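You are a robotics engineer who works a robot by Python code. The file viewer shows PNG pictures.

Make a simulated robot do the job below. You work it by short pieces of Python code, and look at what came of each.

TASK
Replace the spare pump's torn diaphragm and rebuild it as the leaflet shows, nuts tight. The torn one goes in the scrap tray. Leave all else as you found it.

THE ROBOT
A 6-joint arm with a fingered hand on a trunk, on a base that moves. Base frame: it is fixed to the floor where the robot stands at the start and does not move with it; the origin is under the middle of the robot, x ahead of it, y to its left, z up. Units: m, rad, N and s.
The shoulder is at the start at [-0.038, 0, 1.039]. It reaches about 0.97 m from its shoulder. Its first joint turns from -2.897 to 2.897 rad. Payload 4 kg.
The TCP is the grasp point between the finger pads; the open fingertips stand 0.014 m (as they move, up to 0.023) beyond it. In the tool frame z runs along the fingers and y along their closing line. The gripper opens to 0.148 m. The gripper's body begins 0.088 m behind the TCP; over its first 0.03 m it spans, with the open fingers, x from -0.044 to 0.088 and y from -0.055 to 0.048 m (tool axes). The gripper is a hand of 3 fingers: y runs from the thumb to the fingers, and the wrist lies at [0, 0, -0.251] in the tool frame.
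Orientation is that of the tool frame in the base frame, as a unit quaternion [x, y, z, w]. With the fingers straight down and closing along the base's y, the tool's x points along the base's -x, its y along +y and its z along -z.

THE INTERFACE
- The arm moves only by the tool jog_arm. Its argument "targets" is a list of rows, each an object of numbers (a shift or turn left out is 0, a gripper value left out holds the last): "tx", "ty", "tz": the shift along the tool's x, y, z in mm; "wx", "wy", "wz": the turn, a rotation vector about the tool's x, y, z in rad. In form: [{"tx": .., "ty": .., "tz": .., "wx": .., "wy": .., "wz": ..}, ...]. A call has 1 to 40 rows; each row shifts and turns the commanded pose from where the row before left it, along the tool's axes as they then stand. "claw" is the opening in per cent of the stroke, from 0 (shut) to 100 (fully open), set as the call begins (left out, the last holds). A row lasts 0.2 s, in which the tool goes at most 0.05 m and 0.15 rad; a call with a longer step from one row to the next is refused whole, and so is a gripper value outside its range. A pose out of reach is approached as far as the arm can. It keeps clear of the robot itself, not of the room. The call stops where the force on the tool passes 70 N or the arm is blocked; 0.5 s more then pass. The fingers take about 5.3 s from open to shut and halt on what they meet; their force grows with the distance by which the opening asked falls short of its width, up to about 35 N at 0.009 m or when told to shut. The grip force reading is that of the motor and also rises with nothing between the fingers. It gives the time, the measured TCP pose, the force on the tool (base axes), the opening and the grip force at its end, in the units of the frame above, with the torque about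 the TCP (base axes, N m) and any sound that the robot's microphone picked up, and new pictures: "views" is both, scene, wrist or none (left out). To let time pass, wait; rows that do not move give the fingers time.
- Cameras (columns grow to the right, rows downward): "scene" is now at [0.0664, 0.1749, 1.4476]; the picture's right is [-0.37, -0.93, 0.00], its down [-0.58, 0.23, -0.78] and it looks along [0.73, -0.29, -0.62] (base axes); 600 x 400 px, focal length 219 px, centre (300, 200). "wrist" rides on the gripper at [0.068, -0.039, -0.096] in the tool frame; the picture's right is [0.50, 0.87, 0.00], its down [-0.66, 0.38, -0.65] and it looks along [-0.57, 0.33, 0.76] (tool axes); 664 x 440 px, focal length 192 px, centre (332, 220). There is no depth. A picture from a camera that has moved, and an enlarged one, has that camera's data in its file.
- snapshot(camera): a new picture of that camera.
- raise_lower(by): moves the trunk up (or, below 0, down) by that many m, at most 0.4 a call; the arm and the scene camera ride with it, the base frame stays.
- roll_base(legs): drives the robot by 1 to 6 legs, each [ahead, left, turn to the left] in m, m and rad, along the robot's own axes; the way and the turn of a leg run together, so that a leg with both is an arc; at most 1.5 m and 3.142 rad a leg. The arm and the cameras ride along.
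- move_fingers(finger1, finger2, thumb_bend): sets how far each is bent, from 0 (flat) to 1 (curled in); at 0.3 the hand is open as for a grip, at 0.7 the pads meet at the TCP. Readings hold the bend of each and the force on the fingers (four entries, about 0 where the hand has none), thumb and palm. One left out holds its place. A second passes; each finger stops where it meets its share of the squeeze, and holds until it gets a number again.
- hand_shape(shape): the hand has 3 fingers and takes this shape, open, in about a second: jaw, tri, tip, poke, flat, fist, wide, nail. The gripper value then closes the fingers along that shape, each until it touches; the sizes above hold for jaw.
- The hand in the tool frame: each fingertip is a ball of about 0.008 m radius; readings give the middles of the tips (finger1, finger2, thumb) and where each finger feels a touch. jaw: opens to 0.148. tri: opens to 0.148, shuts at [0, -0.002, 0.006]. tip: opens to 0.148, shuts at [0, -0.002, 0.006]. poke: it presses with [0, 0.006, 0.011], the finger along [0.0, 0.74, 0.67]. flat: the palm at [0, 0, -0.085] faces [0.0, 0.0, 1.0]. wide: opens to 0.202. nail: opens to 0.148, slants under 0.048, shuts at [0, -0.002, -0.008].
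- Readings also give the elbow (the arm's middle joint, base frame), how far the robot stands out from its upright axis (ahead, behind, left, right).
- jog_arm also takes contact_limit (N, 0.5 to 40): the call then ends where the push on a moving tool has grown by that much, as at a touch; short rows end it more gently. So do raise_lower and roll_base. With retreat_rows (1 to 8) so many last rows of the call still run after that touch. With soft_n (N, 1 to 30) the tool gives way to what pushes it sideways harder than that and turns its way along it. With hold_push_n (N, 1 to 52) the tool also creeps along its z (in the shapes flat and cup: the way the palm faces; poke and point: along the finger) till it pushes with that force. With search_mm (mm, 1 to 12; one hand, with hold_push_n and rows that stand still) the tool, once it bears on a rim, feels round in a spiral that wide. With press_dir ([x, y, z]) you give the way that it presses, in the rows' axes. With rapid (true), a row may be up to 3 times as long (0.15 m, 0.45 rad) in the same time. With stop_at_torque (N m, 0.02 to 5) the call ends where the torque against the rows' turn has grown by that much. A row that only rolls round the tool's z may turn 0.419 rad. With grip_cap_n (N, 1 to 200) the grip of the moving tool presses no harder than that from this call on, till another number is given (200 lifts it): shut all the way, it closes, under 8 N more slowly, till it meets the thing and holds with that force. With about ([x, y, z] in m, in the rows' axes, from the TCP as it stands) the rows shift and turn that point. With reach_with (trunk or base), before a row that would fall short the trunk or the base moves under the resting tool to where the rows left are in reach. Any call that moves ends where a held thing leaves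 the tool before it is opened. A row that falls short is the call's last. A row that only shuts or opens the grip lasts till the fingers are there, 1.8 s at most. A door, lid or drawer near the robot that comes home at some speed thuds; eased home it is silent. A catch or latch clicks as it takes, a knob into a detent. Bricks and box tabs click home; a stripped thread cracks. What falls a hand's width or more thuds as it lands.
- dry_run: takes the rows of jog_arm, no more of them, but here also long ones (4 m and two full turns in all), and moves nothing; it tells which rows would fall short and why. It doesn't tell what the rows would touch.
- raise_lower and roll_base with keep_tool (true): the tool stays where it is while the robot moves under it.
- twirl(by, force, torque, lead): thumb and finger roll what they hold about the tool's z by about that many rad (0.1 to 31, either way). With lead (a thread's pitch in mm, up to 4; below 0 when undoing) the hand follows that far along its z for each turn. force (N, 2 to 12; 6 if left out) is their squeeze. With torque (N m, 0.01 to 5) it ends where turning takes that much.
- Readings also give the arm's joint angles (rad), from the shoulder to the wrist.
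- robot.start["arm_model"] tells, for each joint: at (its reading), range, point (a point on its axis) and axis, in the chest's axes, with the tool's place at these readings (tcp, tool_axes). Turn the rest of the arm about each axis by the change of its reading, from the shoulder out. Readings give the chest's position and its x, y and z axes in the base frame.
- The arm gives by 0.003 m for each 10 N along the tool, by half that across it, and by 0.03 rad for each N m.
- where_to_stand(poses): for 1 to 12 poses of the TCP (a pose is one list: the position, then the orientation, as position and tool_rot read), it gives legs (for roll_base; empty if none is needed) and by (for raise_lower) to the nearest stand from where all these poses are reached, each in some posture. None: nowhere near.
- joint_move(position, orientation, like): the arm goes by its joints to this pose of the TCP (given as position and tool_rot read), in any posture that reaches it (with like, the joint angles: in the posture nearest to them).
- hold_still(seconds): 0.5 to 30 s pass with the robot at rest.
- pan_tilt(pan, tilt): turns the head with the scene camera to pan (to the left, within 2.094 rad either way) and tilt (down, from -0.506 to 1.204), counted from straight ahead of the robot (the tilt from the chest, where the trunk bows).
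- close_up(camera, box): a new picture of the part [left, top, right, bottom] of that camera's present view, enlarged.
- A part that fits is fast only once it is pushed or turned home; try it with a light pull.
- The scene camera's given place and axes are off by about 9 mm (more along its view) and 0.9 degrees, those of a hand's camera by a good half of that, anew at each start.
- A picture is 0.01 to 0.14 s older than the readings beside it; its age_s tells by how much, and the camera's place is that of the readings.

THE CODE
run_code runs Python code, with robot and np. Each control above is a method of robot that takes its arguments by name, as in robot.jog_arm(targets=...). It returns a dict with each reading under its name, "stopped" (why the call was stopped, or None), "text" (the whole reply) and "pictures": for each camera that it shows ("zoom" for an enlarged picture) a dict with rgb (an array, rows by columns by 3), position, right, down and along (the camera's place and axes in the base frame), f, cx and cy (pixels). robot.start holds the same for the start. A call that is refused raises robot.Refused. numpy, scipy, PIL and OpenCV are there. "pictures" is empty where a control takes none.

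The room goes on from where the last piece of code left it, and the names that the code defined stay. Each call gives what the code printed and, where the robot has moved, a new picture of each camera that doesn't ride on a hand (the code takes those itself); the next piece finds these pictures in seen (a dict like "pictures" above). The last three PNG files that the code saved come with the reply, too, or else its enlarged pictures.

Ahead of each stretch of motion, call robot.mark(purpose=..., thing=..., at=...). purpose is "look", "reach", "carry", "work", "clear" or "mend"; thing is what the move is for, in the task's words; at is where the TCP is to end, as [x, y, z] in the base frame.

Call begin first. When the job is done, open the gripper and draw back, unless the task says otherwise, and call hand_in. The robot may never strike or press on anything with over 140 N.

Request:
begin()

```text
The code runs in /workdir/runs/start0.
t: 0.0
position: [0.2171, -0.3491, 1.0355]
tool_rot: [0.0, 1.0, -0.001, 0.0]
force: [-0.1, 0.5, 0.2]
moment: [0.0, 0.01, 0.01]
grip_width: 0.148
grip_force: 0.1
shape: jaw
bend: [0.3, 0.3, 0.3]
finger forces: [0.0, 0.1, 0.1, 0.0, 0.1, 0.0]
fingertips: [[0.0709, 0.0407, 0.0066], [-0.0712, 0.0402, 0.0055], [-0.0003, -0.0816, 0.0058]]
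joint angles: [1.04, 0.077, 0.0, 1.838, 0.175, 1.138, -2.676]
elbow: [0.0636, -0.0584, 1.3978]
trunk travel left (down, up): [-0.19, 0.127]
robot x, y, heading: [0.0001, -0.0033, 0.001]
stands out: [0.299, 0.311, 0.359, 0.44]
chest position: [-0.0679, -0.0009, 1.0441]
chest axes: [[0.9832, 0.0, -0.1826], [0.0, 1.0, 0.0], [0.1826, 0.0, 0.9832]]
head pan, tilt: [-0.374, 0.67]
at 0 s; pictures: scene
```

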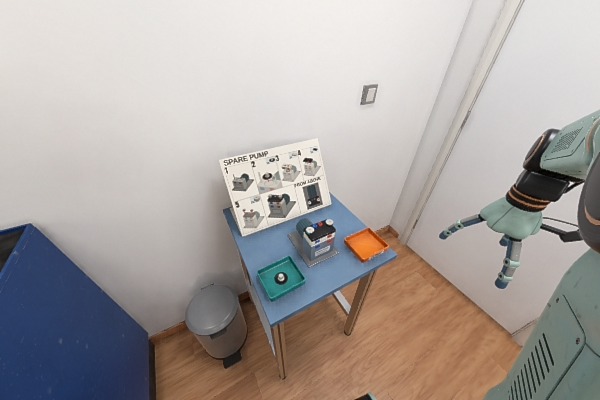

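```python
from PIL import Image
import json
print(robot.start.keys())
print(robot.start['arm_model'])
def save(p, name, k=1):
    im = Image.fromarray(p['rgb'])
    if k!=1: im = im.resize((int(im.width*k), int(im.height*k)), Image.LANCZOS)
    im.save(name)
r = robot.close_up(camera='scene', box=[210,130,345,240])
p=r['pictures']['zoom']; print({k:v for k,v in p.items() if k!='rgb'}, p['rgb'].shape); save(p,'a.png')
r = robot.close_up(camera='scene', box=[245,200,400,310])
p=r['pictures']['zoom']; save(p,'b.png')
r = robot.close_up(camera='scene', box=[280,210,355,270])
p=r['pictures']['zoom']; save(p,'c.png')
print(r['text'])
```

```text
dict_keys(['stopped', 'text', 't', 'position', 'tool_rot', 'force', 'moment', 'grip_width', 'grip_force', 'shape', 'bend', 'finger forces', 'fingertips', 'joint angles', 'elbow', 'trunk travel left (down, up)', 'robot x, y, heading', 'stands out', 'chest position', 'chest axes', 'head pan, tilt', 'pictures', 'arm_model'])
{'at': [1.03934, 0.07749, 0.0, 1.83731, 0.17401, 1.13883, -2.67646], 'range': [[-2.86234, 2.86234], [-1.46608, 2.05949], [0.0, 0.0], [0.03491, 2.56563], [-2.86234, 2.86234], [-2.00713, 2.00713], [-3.00197, 3.00197]], 'point': [[0.03, 0.0, -0.1675], [0.03, 0.0, 0.0], [0.0344, -0.0075, 0.112], [0.0639, -0.0577, 0.3703], [0.1232, -0.1585, 0.3688], [0.2353, -0.3492, 0.2895], [0.248, -0.3492, 0.2207]], 'axis': [[0.0, 0.0, -1.0], [0.8621, 0.5067, 0.0], [0.0, 0.0, 0.0], [0.8621, 0.5067, 0.0], [0.477, -0.8116, -0.3373], [0.8787, 0.4487, 0.163], [0.1825, -0.0001, -0.9832]], 'slides': [False, False, False, False, False, False, False], 'tcp': [0.281, -0.3492, 0.0431], 'tool_axes': [[-0.9832, -0.0002, -0.1825], [-0.0002, 1.0, -0.0001], [0.1825, -0.0001, -0.9832]]}
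{'position': array([0.0664, 0.1749, 1.4476]), 'right': array([-0.3652, -0.9309,  0.    ]), 'down': array([-0.5783,  0.2269, -0.7837]), 'along': array([ 0.7295, -0.2862, -0.6212]), 'f': 797.4, 'cx': 381.8, 'cy': 254.5, 'age_s': 0.048} (400, 600, 3)
6.67 times; it has an f, cx and cy of its own
at 0 s; pictures: a.png, b.png, c.png
```

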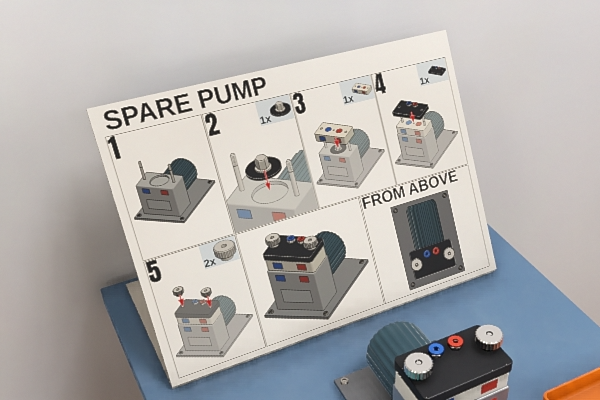

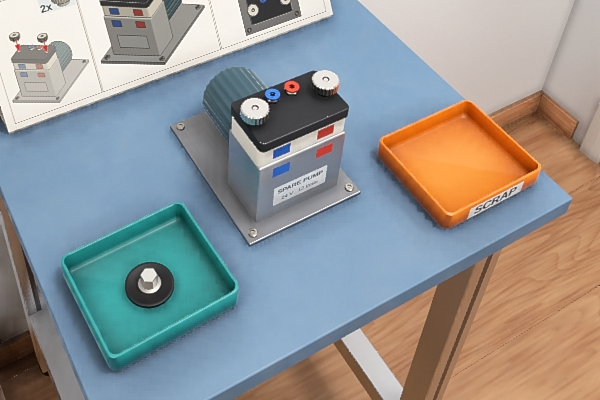

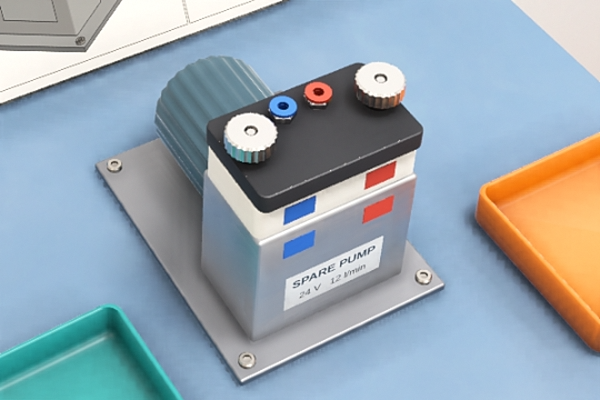

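```python
def zoom(cam, box, name=None, k=1):
    r = robot.close_up(camera=cam, box=box)
    p=r['pictures']['zoom']
    if name: save(p,name,k)
    return p
zoom('scene',[220,148,295,198],'a.png',2)
zoom('scene',[265,138,340,188],'b.png',2)
zoom('scene',[228,178,338,238],'c.png',2)
```

```text
at 0 s; pictures: a.png, b.png, c.png
```

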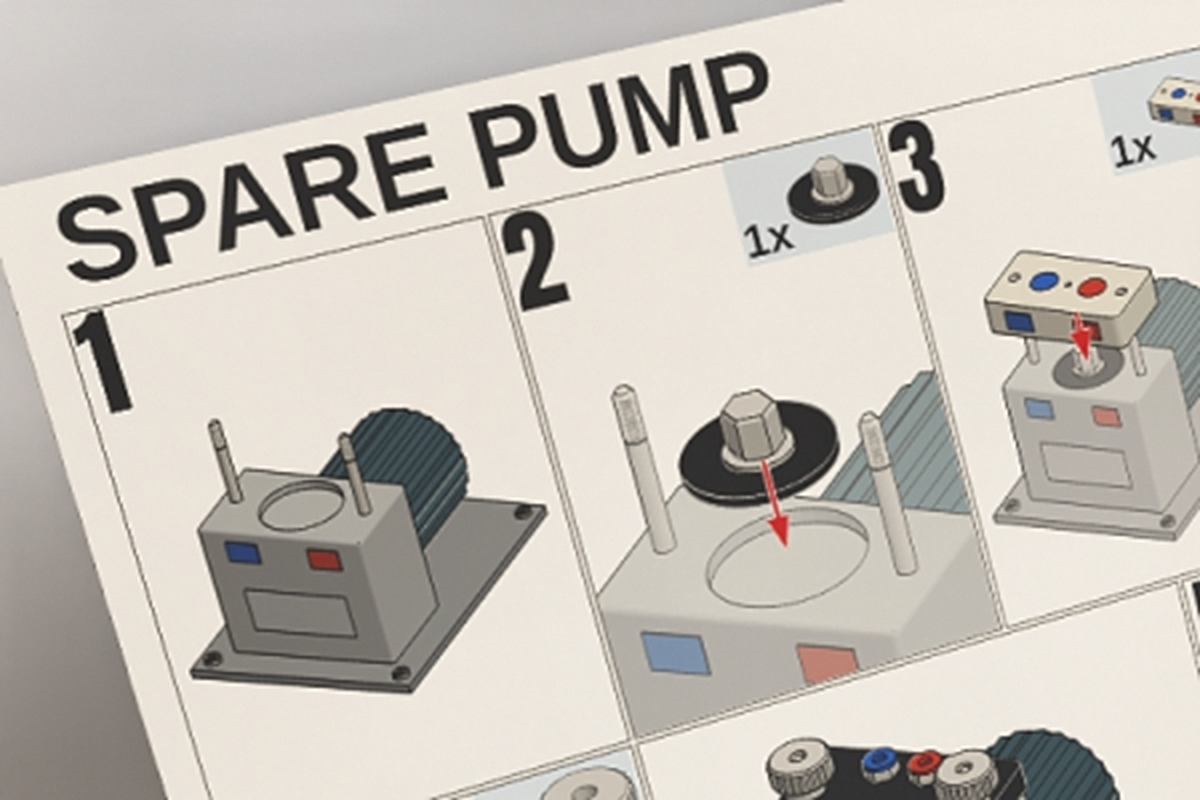

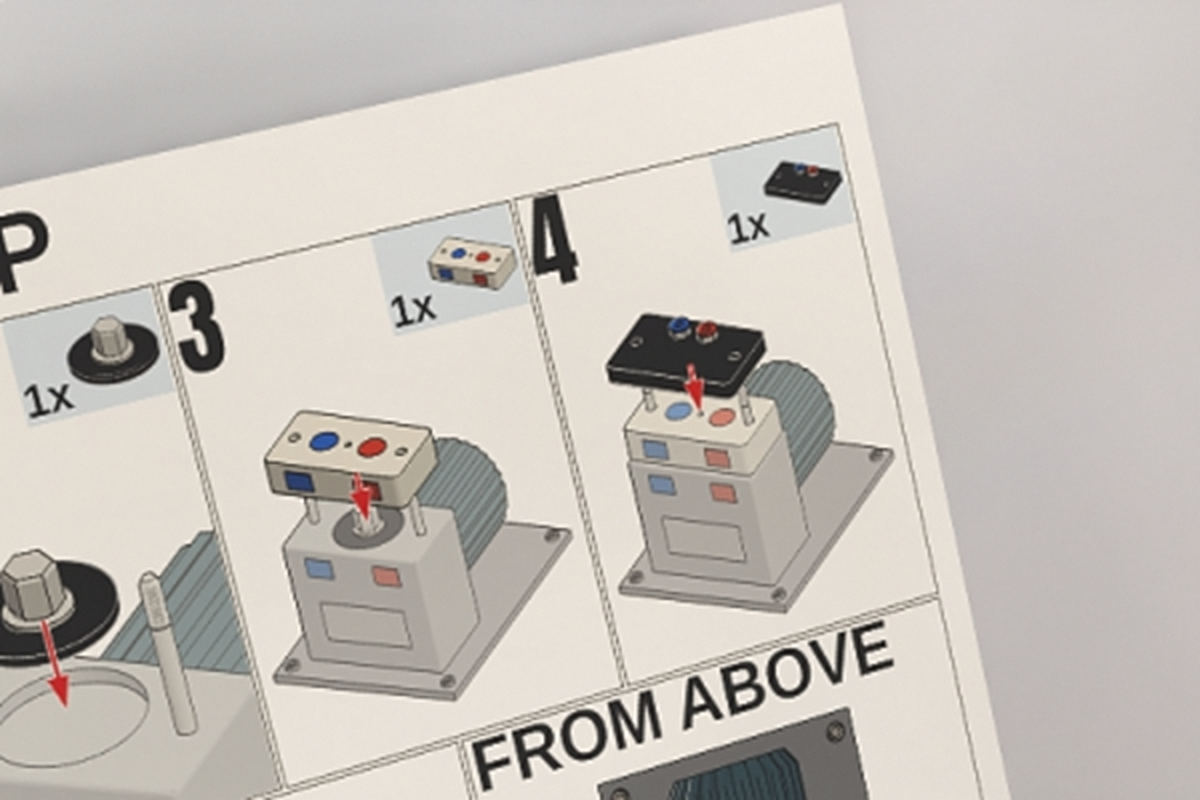

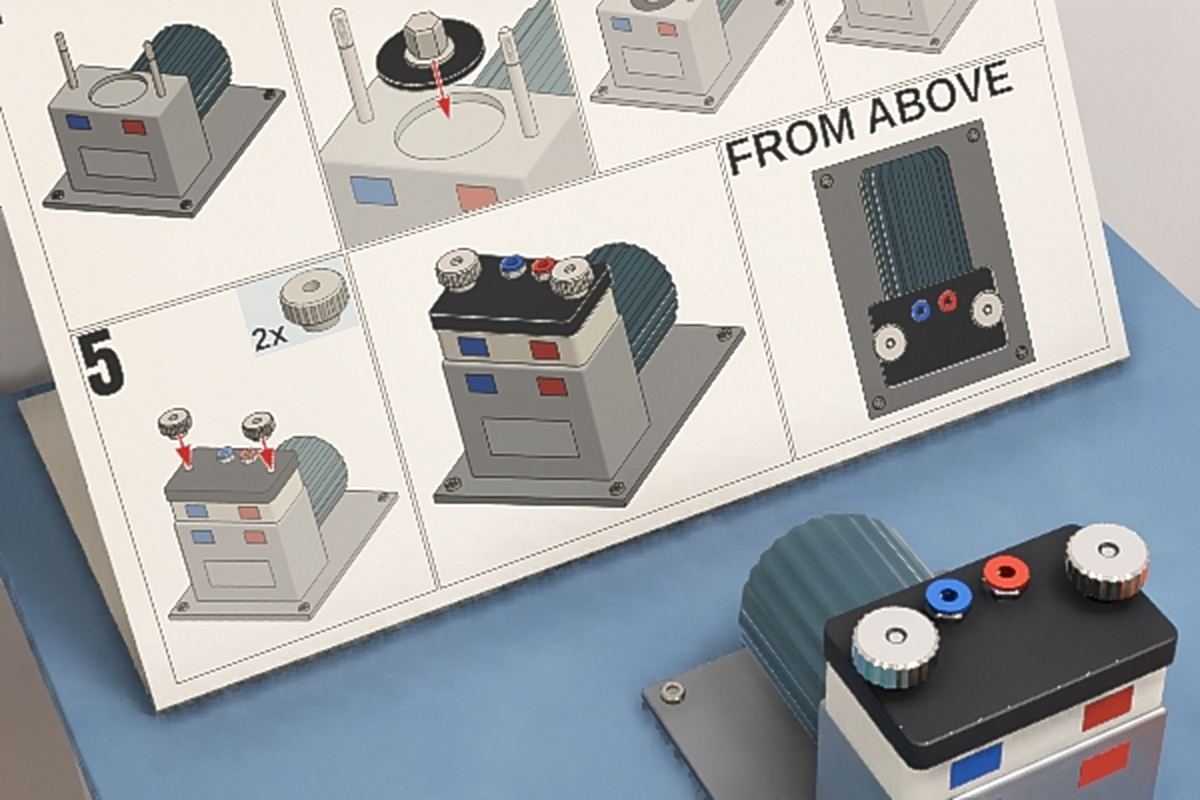

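```python
S0=robot.snapshot(camera='scene')['pictures']['scene']
W0=robot.snapshot(camera='wrist')['pictures']['wrist']
save(W0,'a.png',2); save(S0,'b.png',2)
for p in (S0,W0): print({k:v for k,v in p.items() if k!='rgb'})
Z0=zoom('scene',[240,250,420,390],'c.png',2)
print({k:v for k,v in Z0.items() if k!='rgb'})
```

```text
{'position': array([0.0664, 0.1749, 1.4476]), 'right': array([-0.3652, -0.9309,  0.    ]), 'down': array([-0.5783,  0.2269, -0.7837]), 'along': array([ 0.7295, -0.2862, -0.6212]), 'f': 219.3, 'cx': 300.0, 'cy': 200.0, 'age_s': 0.048}
{'position': array([ 0.1493, -0.3887,  1.1327]), 'right': array([-0.4994,  0.8663,  0.0016]), 'down': array([0.6565, 0.3772, 0.6532]), 'along': array([ 0.5653,  0.3273, -0.7571]), 'f': 191.7, 'cx': 332.0, 'cy': 220.0, 'age_s': 0.029}
{'position': array([0.0664, 0.1749, 1.4476]), 'right': array([-0.3652, -0.9309,  0.    ]), 'down': array([-0.5783,  0.2269, -0.7837]), 'along': array([ 0.7295, -0.2862, -0.6212]), 'f': 626.5, 'cx': 214.3, 'cy': -142.9, 'age_s': 0.048}
at 0 s; pictures: a.png, b.png, c.png
```

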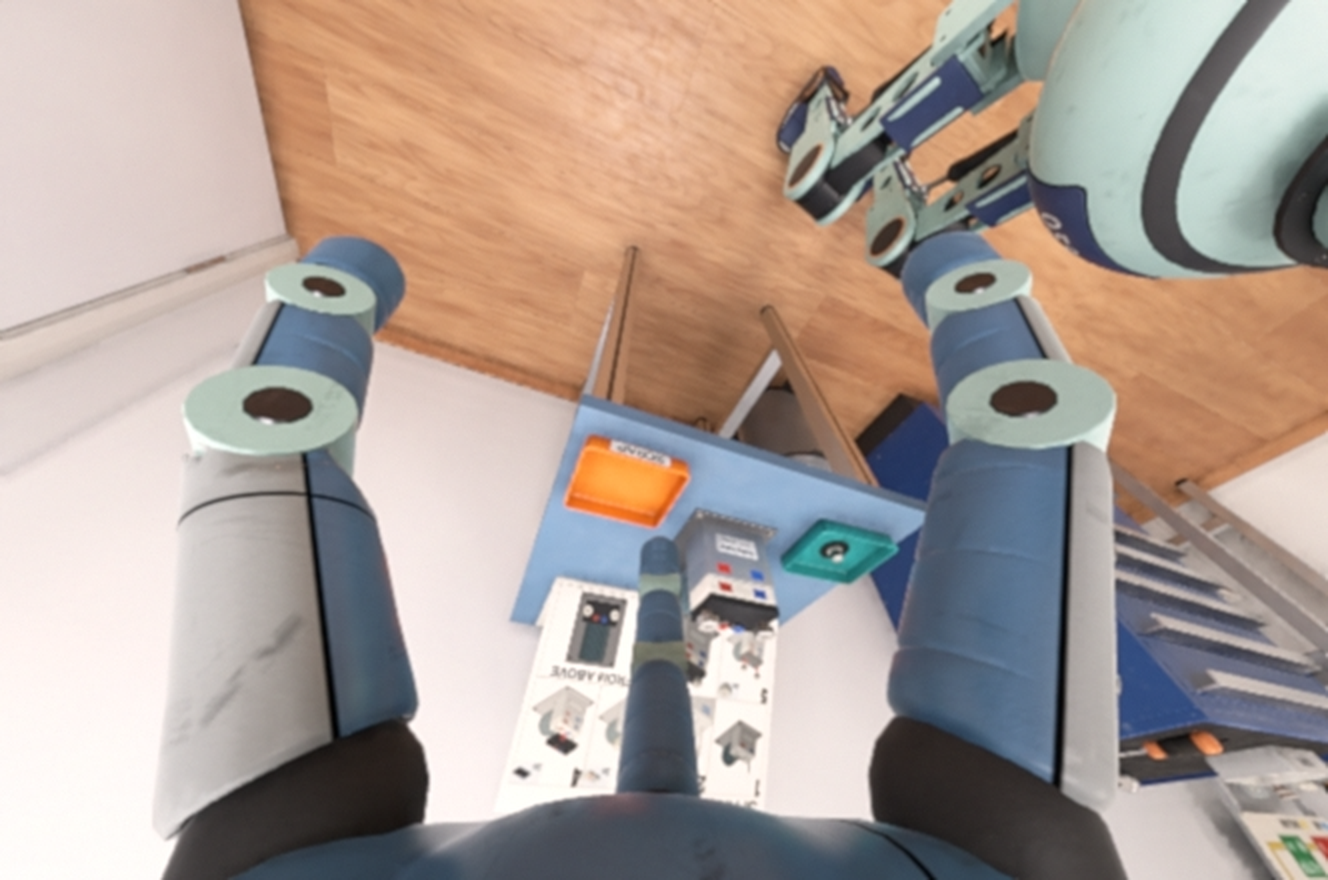

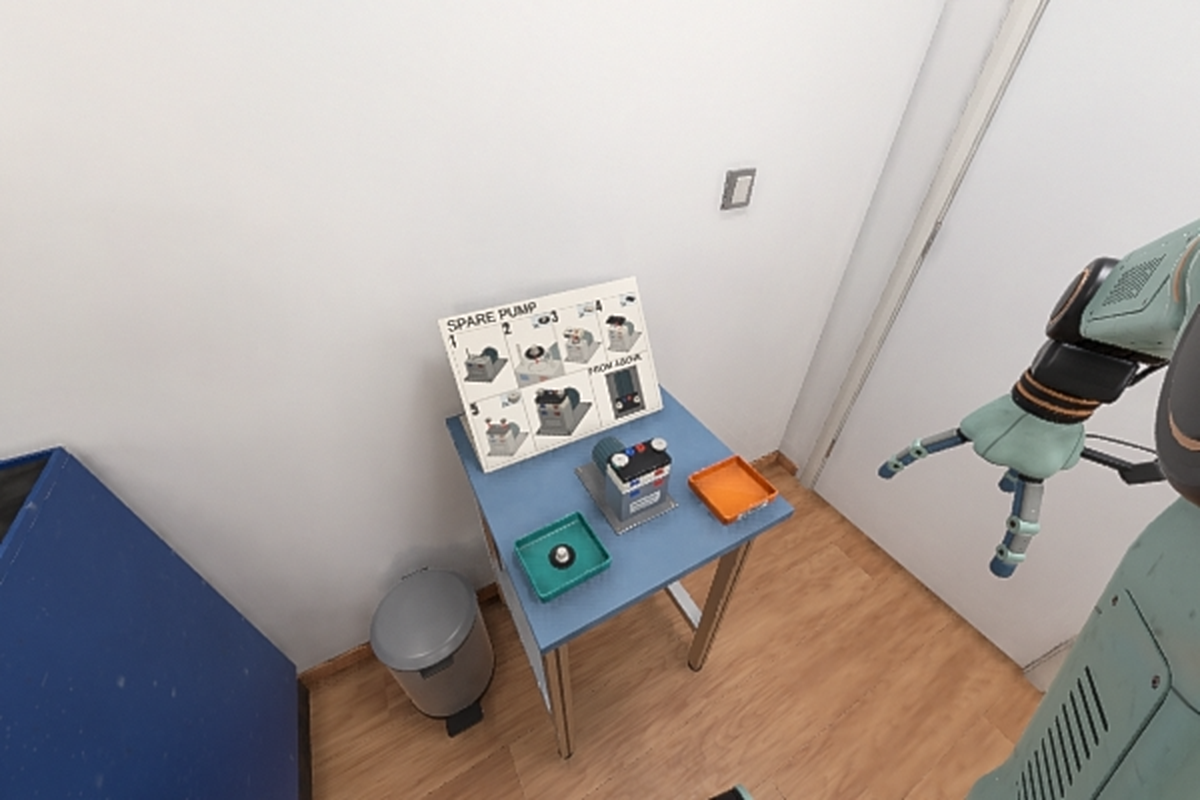

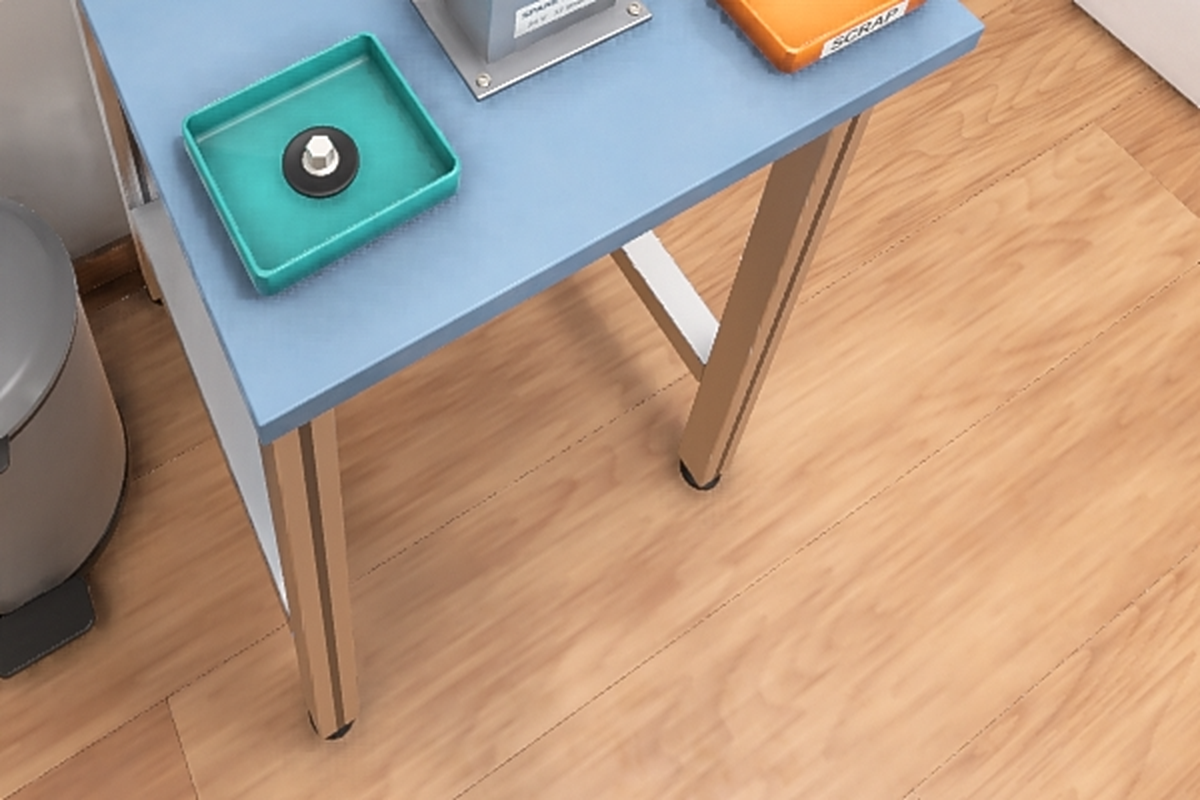

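```python
def ray(p,u,v):
    d = p['along']+p['right']*(u-p['cx'])/p['f']+p['down']*(v-p['cy'])/p['f']
    return np.array(p['position']), d/np.linalg.norm(d)
def onz(p,u,v,z):
    o,d=ray(p,u,v); return o+d*(z-o[2])/d[2]
def proj(p,X):
    d=np.array(X)-p['position']
    zc=d@p['along']
    return np.stack([p['cx']+p['f']*(d@p['right'])/zc, p['cy']+p['f']*(d@p['down'])/zc],-1)
def tri(*obs):
    A=np.zeros((3,3)); b=np.zeros(3); rs=[]
    for p,u,v in obs:
        o,d=ray(p,u,v); M=np.eye(3)-np.outer(d,d); A+=M; b+=M@o; rs.append((o,M))
    X=np.linalg.solve(A,b)
    return X, [float(np.linalg.norm(M@(X-o))) for o,M in rs]
np.set_printoptions(precision=4,suppress=True)
WZ0=zoom('wrist',[270,185,470,325],'a.png',2)
WZ1=zoom('wrist',[320,245,425,320],'b.png',2)
SZ0=zoom('scene',[245,205,410,330],'c.png',2)
print(WZ0['rgb'].shape, SZ0['rgb'].shape)
```

```text
(440, 664, 3) (400, 600, 3)
at 0 s; pictures: a.png, b.png, c.png
```

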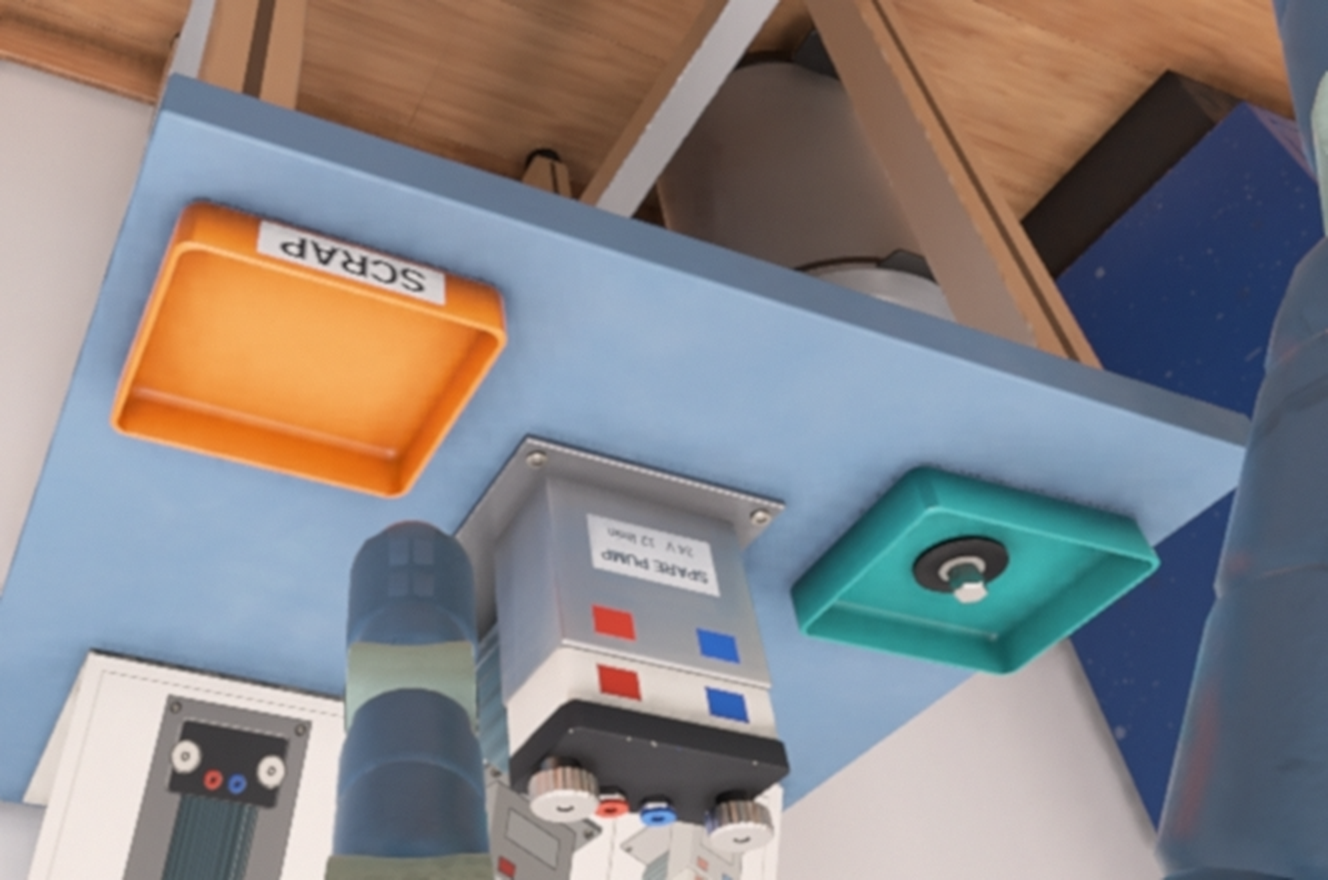

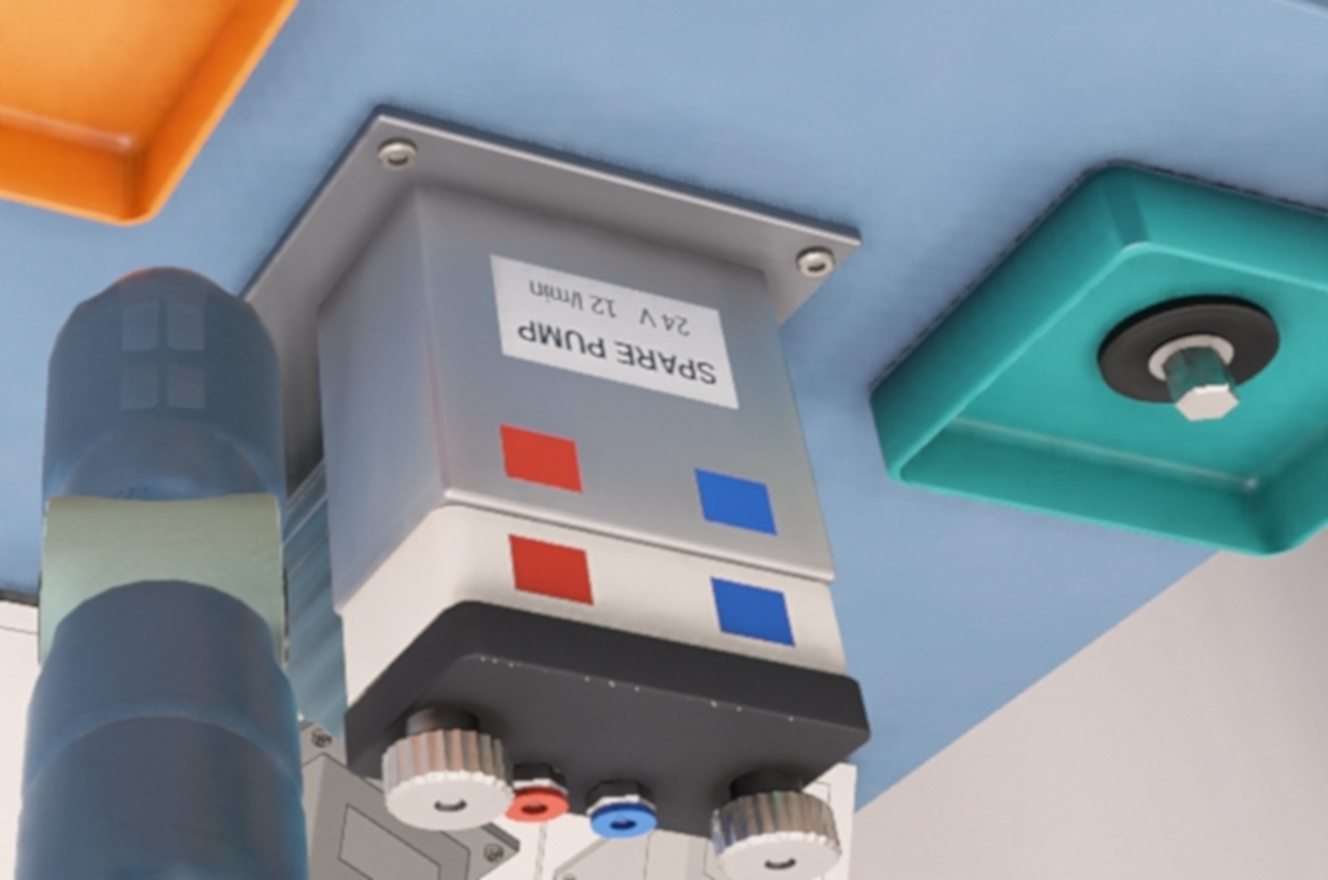

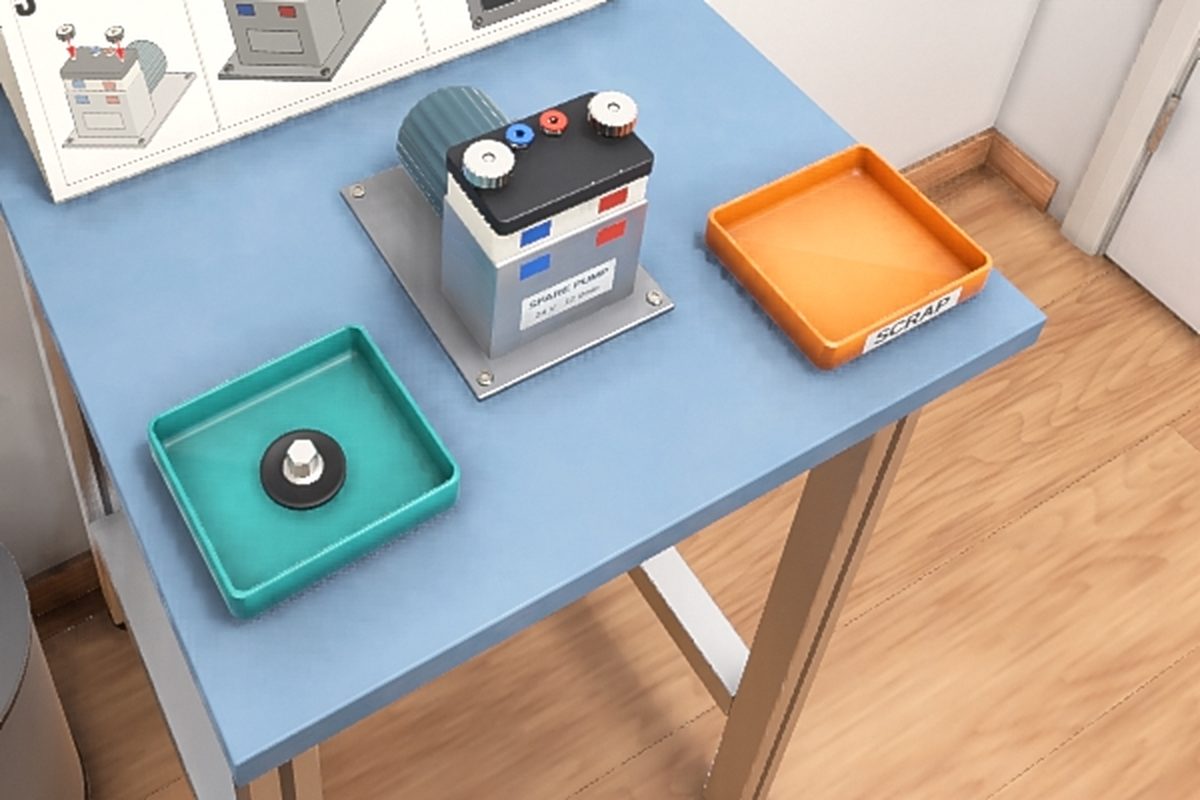

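```python
def T2(a,b): 
    X,e=tri((a[0],a[1]/2,a[2]/2),(b[0],b[1]/2,b[2]/2)); return X,np.round(e,4)
pts={
'table FR':((SZ0,1046,317),(WZ0,160,110)),
'screw FL':((SZ0,486,378),(WZ1,816,264)),
'screw FR':((SZ0,655,297),(WZ1,397,155)),
'plate FL':((SZ0,478,396),(WZ1,860,241)),
'plate FR':((SZ0,675,304),(WZ1,380,114)),
'nutL':((SZ0,488,157),(WZ1,779,862)),
'nutR':((SZ0,613,107),(WZ1,450,803)),
'portB':((SZ0,518,133),(WZ1,623,823)),
'portR':((SZ0,554,119),(WZ1,535,807)),
'dia top':((SZ0,302,451),(WZ1,1206,402)),
'red body':((SZ0,611,232),(WZ1,541,459)),
'blue body':((SZ0,535,266),(WZ1,736,502)),
'red plate':((SZ0,613,200),(WZ1,551,570)),
'blue plate':((SZ0,536,234),(WZ1,753,611)),
}
for k,(a,b) in pts.items(): print(k,*T2(a,b))
```

```text
table FR [ 0.4098 -0.3454  0.7866] [0.0001 0.0001]
screw FL [ 0.4767 -0.0221  0.8041] [0.0016 0.0016]
screw FR [ 0.4931 -0.1341  0.8025] [0.001 0.001]
plate FL [ 0.4689 -0.0144  0.8005] [0.0026 0.0026]
plate FR [ 0.486  -0.1436  0.7995] [0.0014 0.0014]
nutL [ 0.5142 -0.0353  0.9342] [0.0006 0.0006]
nutR [ 0.5245 -0.1112  0.9338] [0. 0.]
portB [ 0.5324 -0.0606  0.9249] [0.0006 0.0006]
portR [ 0.5345 -0.0823  0.9254] [0.0006 0.0006]
dia top [0.4599 0.0859 0.8191] [0.0027 0.0027]
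red body [ 0.4954 -0.1009  0.87  ] [0.0008 0.0008]
blue body [ 0.4885 -0.0529  0.8704] [0.0012 0.0012]
red plate [ 0.4968 -0.1005  0.8944] [0.0003 0.0003]
blue plate [ 0.4898 -0.0527  0.8947] [0.0008 0.0008]
at 0 s; pictures: none, as the robot has not moved
```

```python
from scipy.spatial.transform import Rotation as Rot, Slerp
from scipy.interpolate import PchipInterpolator
last=dict(robot.start)
def upd(r, show=True):
    global last
    if 'position' in r: last=r
    if show:
        print('t',r.get('t'),'stop',r.get('stopped'),'pos',np.array(r['position']),'yaw %.1f'%yaw_of(r),'tilt',np.round(np.degrees(Rot.from_quat(r['tool_rot']).as_matrix()[:2,2]),2),'F',r['force'],'M',r['moment'],'w',r['grip_width'],'gf',r['grip_force'],'ff',r.get('finger forces'),'q6',r['joint angles'][-1])
    return r
R0=Rot.from_quat([0,1,0,0])
def Ryaw(deg): return Rot.from_euler('z',deg,degrees=True)*R0
def yaw_of(r):
    m=Rot.from_quat(r['tool_rot']).as_matrix(); return np.degrees(np.arctan2(-m[0,1],m[1,1]))
def cur(): return np.array(last['position'],float), Rot.from_quat(last['tool_rot'])
def rows_from(poses,p0=None,r0=None):
    if p0 is None: p0,r0=cur()
    rows=[]
    for p,r in poses:
        t=r0.inv().apply(np.array(p)-p0)*1000; w=(r0.inv()*r).as_rotvec()
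        rows.append(dict(tx=float(t[0]),ty=float(t[1]),tz=float(t[2]),wx=float(w[0]),wy=float(w[1]),wz=float(w[2])))
        p0,r0=np.array(p),r
    return rows
def curve(pts, blend=0.03):
    pts=[np.array(p,float) for p in pts]; out=[pts[0]]
    for i in range(1,len(pts)-1):
        a,b,c=pts[i-1],pts[i],pts[i+1]
        la,lc=np.linalg.norm(b-a),np.linalg.norm(c-b)
        da=min(blend,la*(1 if i==1 else .5)); dc=min(blend,lc*(1 if i==len(pts)-2 else .5))
        s=b+(a-b)/max(la,1e-9)*da; e=b+(c-b)/max(lc,1e-9)*dc
        for t in np.linspace(0,1,15): out.append((1-t)**2*s+2*t*(1-t)*b+t*t*e)
    out.append(pts[-1]); return np.array(out)
def plan(wps, R=None, step=0.035, blend=0.03, rstep=0.12, nmin=2, rspan=(0,1), start=None):
    p0,r0=start or cur()
    if R is None: R=r0
    C=curve([p0]+list(wps),blend); s=np.r_[0,np.cumsum(np.linalg.norm(np.diff(C,axis=0),axis=1))]
    rv=(r0.inv()*R).as_rotvec(); ang=np.linalg.norm(rv)
    for n in range(nmin,41):
        u=np.arange(1,n+1)/n; e=0.25*u+0.75*(3*u**2-2*u**3)
        er=np.clip((e-rspan[0])/(rspan[1]-rspan[0]),0,1)
        if np.max(np.diff(np.r_[0,e]))*s[-1]<=step and np.max(np.diff(np.r_[0,er]))*ang<=rstep: break
    P=np.stack([np.interp(e*s[-1],s,C[:,k]) for k in range(3)],1)
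    return rows_from([(P[i], r0*Rot.from_rotvec(rv*er[i])) for i in range(n)],p0,r0)
def claw_of(w): return float(np.clip(w/0.148*100,0,100))
def go(wps,R=None,w=None,step=0.035,blend=0.03,nmin=2,rspan=(0,1),extra=0,**kw):
    rows=plan(wps,R,step,blend,nmin=nmin,rspan=rspan)+[dict(tx=0.) for _ in range(extra)]
    if w is not None: kw['claw']=claw_of(w)
    return upd(robot.jog_arm(targets=rows,**kw))
for P,y in [((0.5245,-0.111,0.98),-19),((0.5245,-0.111,0.98),-139),((0.52,-0.07,1.0),-82),((0.42,-0.08,0.80),-82),((0.62,-0.21,0.80),-82),((0.58,0.09,0.80),-82)]:
    print(P,y,robot.dry_run(targets=plan([P],Ryaw(y)))['text'])
zt=0.793
for n,(u,v) in dict(FL=(233,768),FR=(1046,317),leafL=(57,201),leafR=(606,0),Redge=(707,0),Ledge=(0,205),baseBL=(341,188)).items(): print(n,onz(SZ0,u/2,v/2,zt))
for n,(u,v) in dict(g1=(148,422),g2=(357,322),g3=(461,472),g4=(235,603),o1=(705,214),o2=(862,143),o3=(995,262),o4=(829,349)).items(): print(n,onz(SZ0,u/2,v/2,zt+0.024))
print(T2((SZ0,829,345),(WZ0,502,335)),T2((SZ0,457,472),(WZ0,934,508)))
print('leaf top',tri((S0,219.5,160),(W0,383.5,412)) )
help(robot.jog_arm)
```

```text
(0.5245, -0.111, 0.98) -19 every row is in reach
fingertips at the last pose, as now bent (base frame): [[0.471, -0.049, 0.974], [0.605, -0.095, 0.974], [0.498, -0.189, 0.974]]
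(0.5245, -0.111, 0.98) -139 every row is in reach
fingertips at the last pose, as now bent (base frame): [[0.605, -0.095, 0.974], [0.498, -0.188, 0.974], [0.471, -0.049, 0.974]]
(0.52, -0.07, 1.0) -82 every row is in reach
fingertips at the last pose, as now bent (base frame): [[0.55, 0.006, 0.994], [0.57, -0.135, 0.994], [0.438, -0.081, 0.994]]
(0.42, -0.08, 0.8) -82 every row is in reach
fingertips at the last pose, as now bent (base frame): [[0.451, -0.004, 0.794], [0.47, -0.144, 0.794], [0.339, -0.091, 0.794]]
(0.62, -0.21, 0.8) -82 every row is in reach
fingertips at the last pose, as now bent (base frame): [[0.65, -0.133, 0.794], [0.67, -0.274, 0.794], [0.539, -0.221, 0.794]]
(0.58, 0.09, 0.8) -82 every row is in reach
fingertips at the last pose, as now bent (base frame): [[0.61, 0.166, 0.795], [0.63, 0.025, 0.795], [0.498, 0.079, 0.795]]
FL [0.342  0.1564 0.793 ]
FR [ 0.4064 -0.3403  0.793 ]
leafL [0.7015 0.1705 0.793 ]
leafR [ 0.7516 -0.2366  0.793 ]
Redge [ 0.7247 -0.3052  0.793 ]
Ledge [0.7111 0.2039 0.793 ]
baseBL [0.6474 0.0028 0.793 ]
g1 [0.5092 0.1535 0.817 ]
g2 [0.5293 0.0328 0.817 ]
g3 [0.4242 0.0147 0.817 ]
g4 [0.4005 0.1373 0.817 ]
o1 [ 0.5278 -0.1849  0.817 ]
o2 [ 0.543  -0.3062  0.817 ]
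o3 [ 0.4356 -0.3208  0.817 ]
o4 [ 0.4196 -0.1981  0.817 ]
(array([ 0.4206, -0.1988,  0.8177]), array([0.0007, 0.0007])) (array([0.4184, 0.0187, 0.8218]), array([0.0033, 0.0033]))
leaf top (array([0.8204, 0.1871, 1.0722]), [0.0031266680443910785, 0.0031266680443910694])
Help on function call in module __main__:

call(**given)
at 0 s; pictures: scene
```

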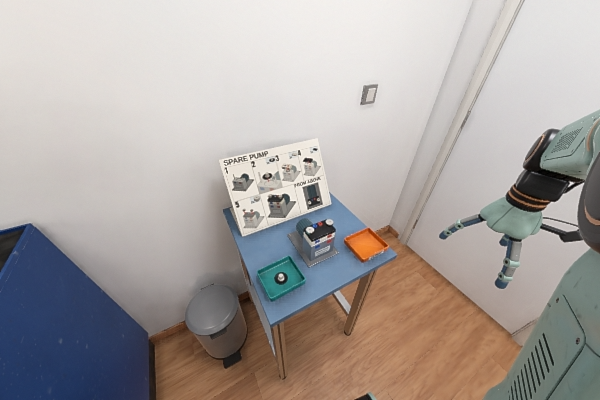

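```python
SF0=zoom('scene',[425,200,545,300],'c.png',2); r_start=dict(last)
SP0=zoom('scene',[272,208,362,268])
robot.mark(purpose='reach',thing='right nut',at=[0.5245,-0.111,0.936])
r=upd(robot.hand_shape(shape='tip'))
r=go([(0.465,-0.157,0.995)],Ryaw(-105),w=0.075,views='both')
print(r['text'])
r1=r; W1=robot.snapshot(camera='wrist')['pictures']['wrist']; save(W1,'a.png',2)
```

```text
t 0.9 stop None pos [ 0.2171 -0.3491  1.0355] yaw -0.0 tilt [ 0.   -0.11] F [1.2, 0.0, -0.4] M [0.01, 0.0, 0.01] w 0.148 gf 0.0 ff [0.0, 0.0, 0.0, 0.0, 0.1, 0.0] q6 -2.676
t 5.4 stop None pos [ 0.4653 -0.1575  0.9952] yaw -105.0 tilt [-0.16  0.02] F [-0.6, -1.2, 0.2] M [-0.01, -0.01, 0.0] w 0.0752 gf 0.1 ff [0.0, 0.0, 0.0, 0.0, 0.0, 0.1] q6 -0.094
t: 5.4
position: [0.4653, -0.1575, 0.9952]
tool_rot: [0.793, 0.609, -0.001, -0.001]
force: [-0.6, -1.2, 0.2]
moment: [-0.01, -0.01, 0.0]
grip_width: 0.0752
grip_force: 0.1
shape: tip
bend: [0.5, 0.5, 0.5]
finger forces: [0.0, 0.0, 0.0, 0.0, 0.0, 0.1]
fingertips: [[0.0399, 0.0234, 0.0058], [-0.0397, 0.0227, 0.0064], [0.0004, -0.0447, 0.0063]]
joint angles: [0.332, 0.281, 0.0, 1.555, 0.065, 1.138, -0.094]
elbow: [0.1595, -0.0484, 1.3585]
joints allow a turn about the tool's z of: [2.967, -2.793]
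trunk travel left (down, up): [-0.19, 0.127]
robot x, y, heading: [0.0001, -0.0033, 0.001]
stands out: [0.526, 0.311, 0.359, 0.26]
chest position: [-0.0678, -0.0009, 1.0441]
chest axes: [[0.9832, 0.0, -0.1827], [0.0, 1.0, 0.0], [0.1827, 0.0, 0.9832]]
head pan, tilt: [-0.374, 0.67]
at 5 s; pictures: scene, c.png, a.png
```

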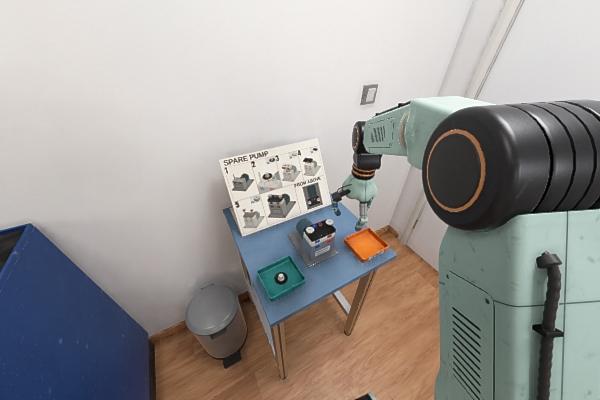

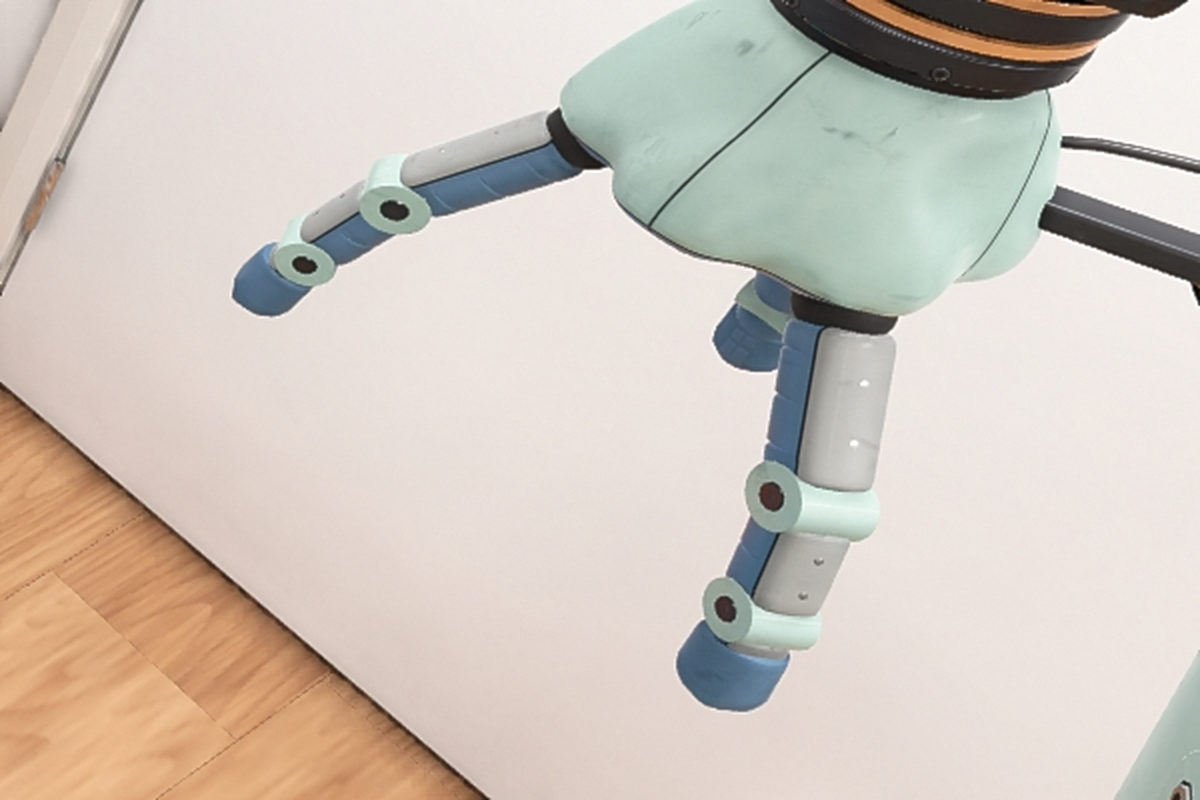

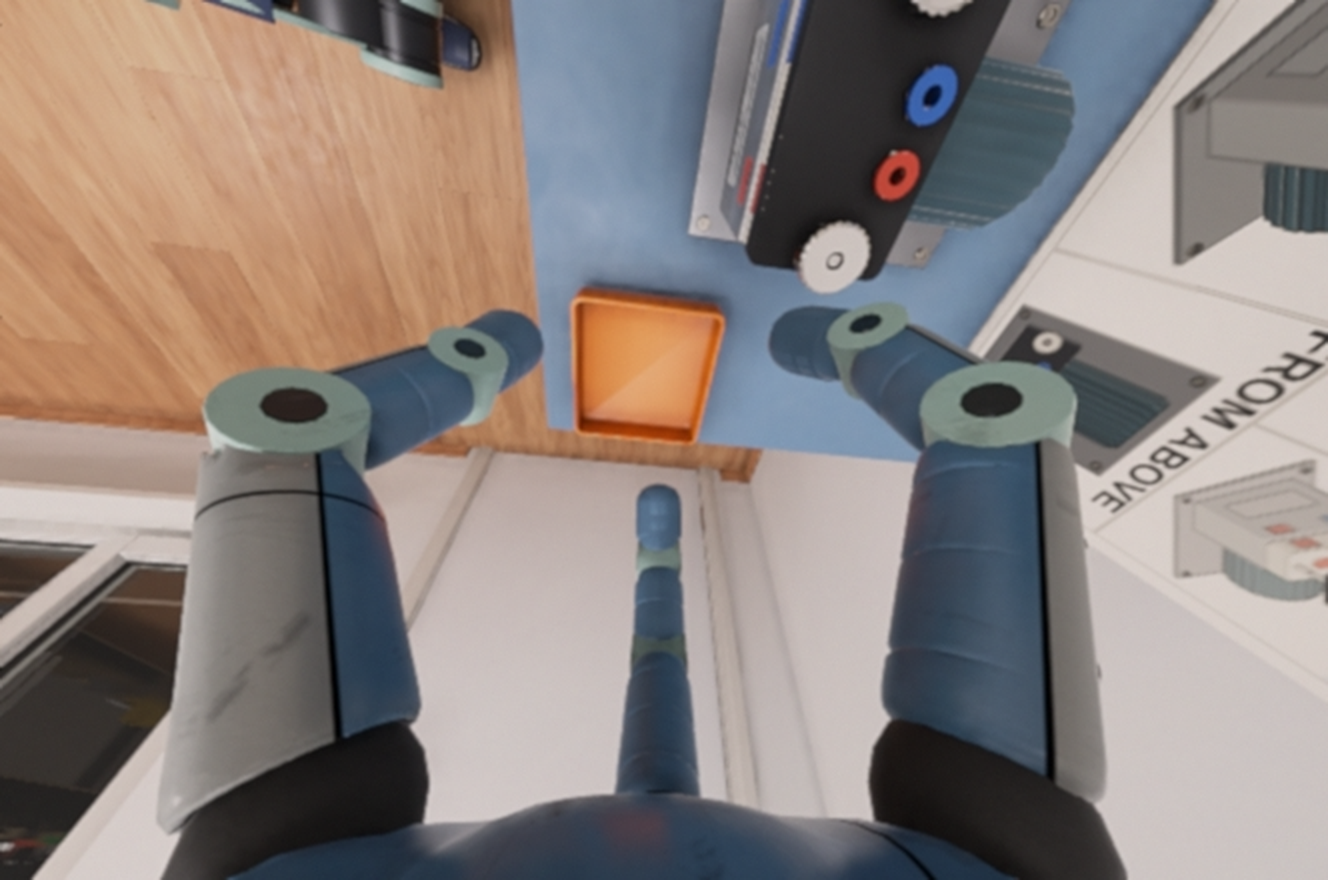

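```python
W1a=zoom('wrist',[325,0,560,155],'a.png',2)
W1b=zoom('wrist',[210,125,450,284])
S1=zoom('scene',[290,185,400,258],'b.png',2)
print(tri((W1,835/2,260/2),(SZ0,613/2,107/2)),tri((W1,835/2,260/2),(WZ1,450/2,803/2)))
r2=go([(0.5245,-0.111,0.968)],Ryaw(-139),w=0.045,nmin=6)
W2=robot.snapshot(camera='wrist')['pictures']['wrist']; save(W2,'c.png',2)
print(r2['fingertips'])
```

```text
(array([ 0.5167, -0.1057,  0.943 ]), [0.0005643130083726237, 0.0005643130083725975]) (array([ 0.5244, -0.1087,  0.9321]), [0.0023662617757294027, 0.0023662617757293793])
t 7.2 stop None pos [ 0.5241 -0.1089  0.9679] yaw -139.0 tilt [-0.11 -0.04] F [1.3, 0.1, 0.9] M [0.02, -0.01, -0.02] w 0.0447 gf 0.0 ff [0.1, 0.1, 0.0, 0.0, 0.0, 0.0] q6 0.634
[[0.0259, 0.0149, 0.0059], [-0.0256, 0.0145, 0.0059], [0.0006, -0.0295, 0.0064]]
at 7 s; pictures: scene, a.png, b.png, c.png
```

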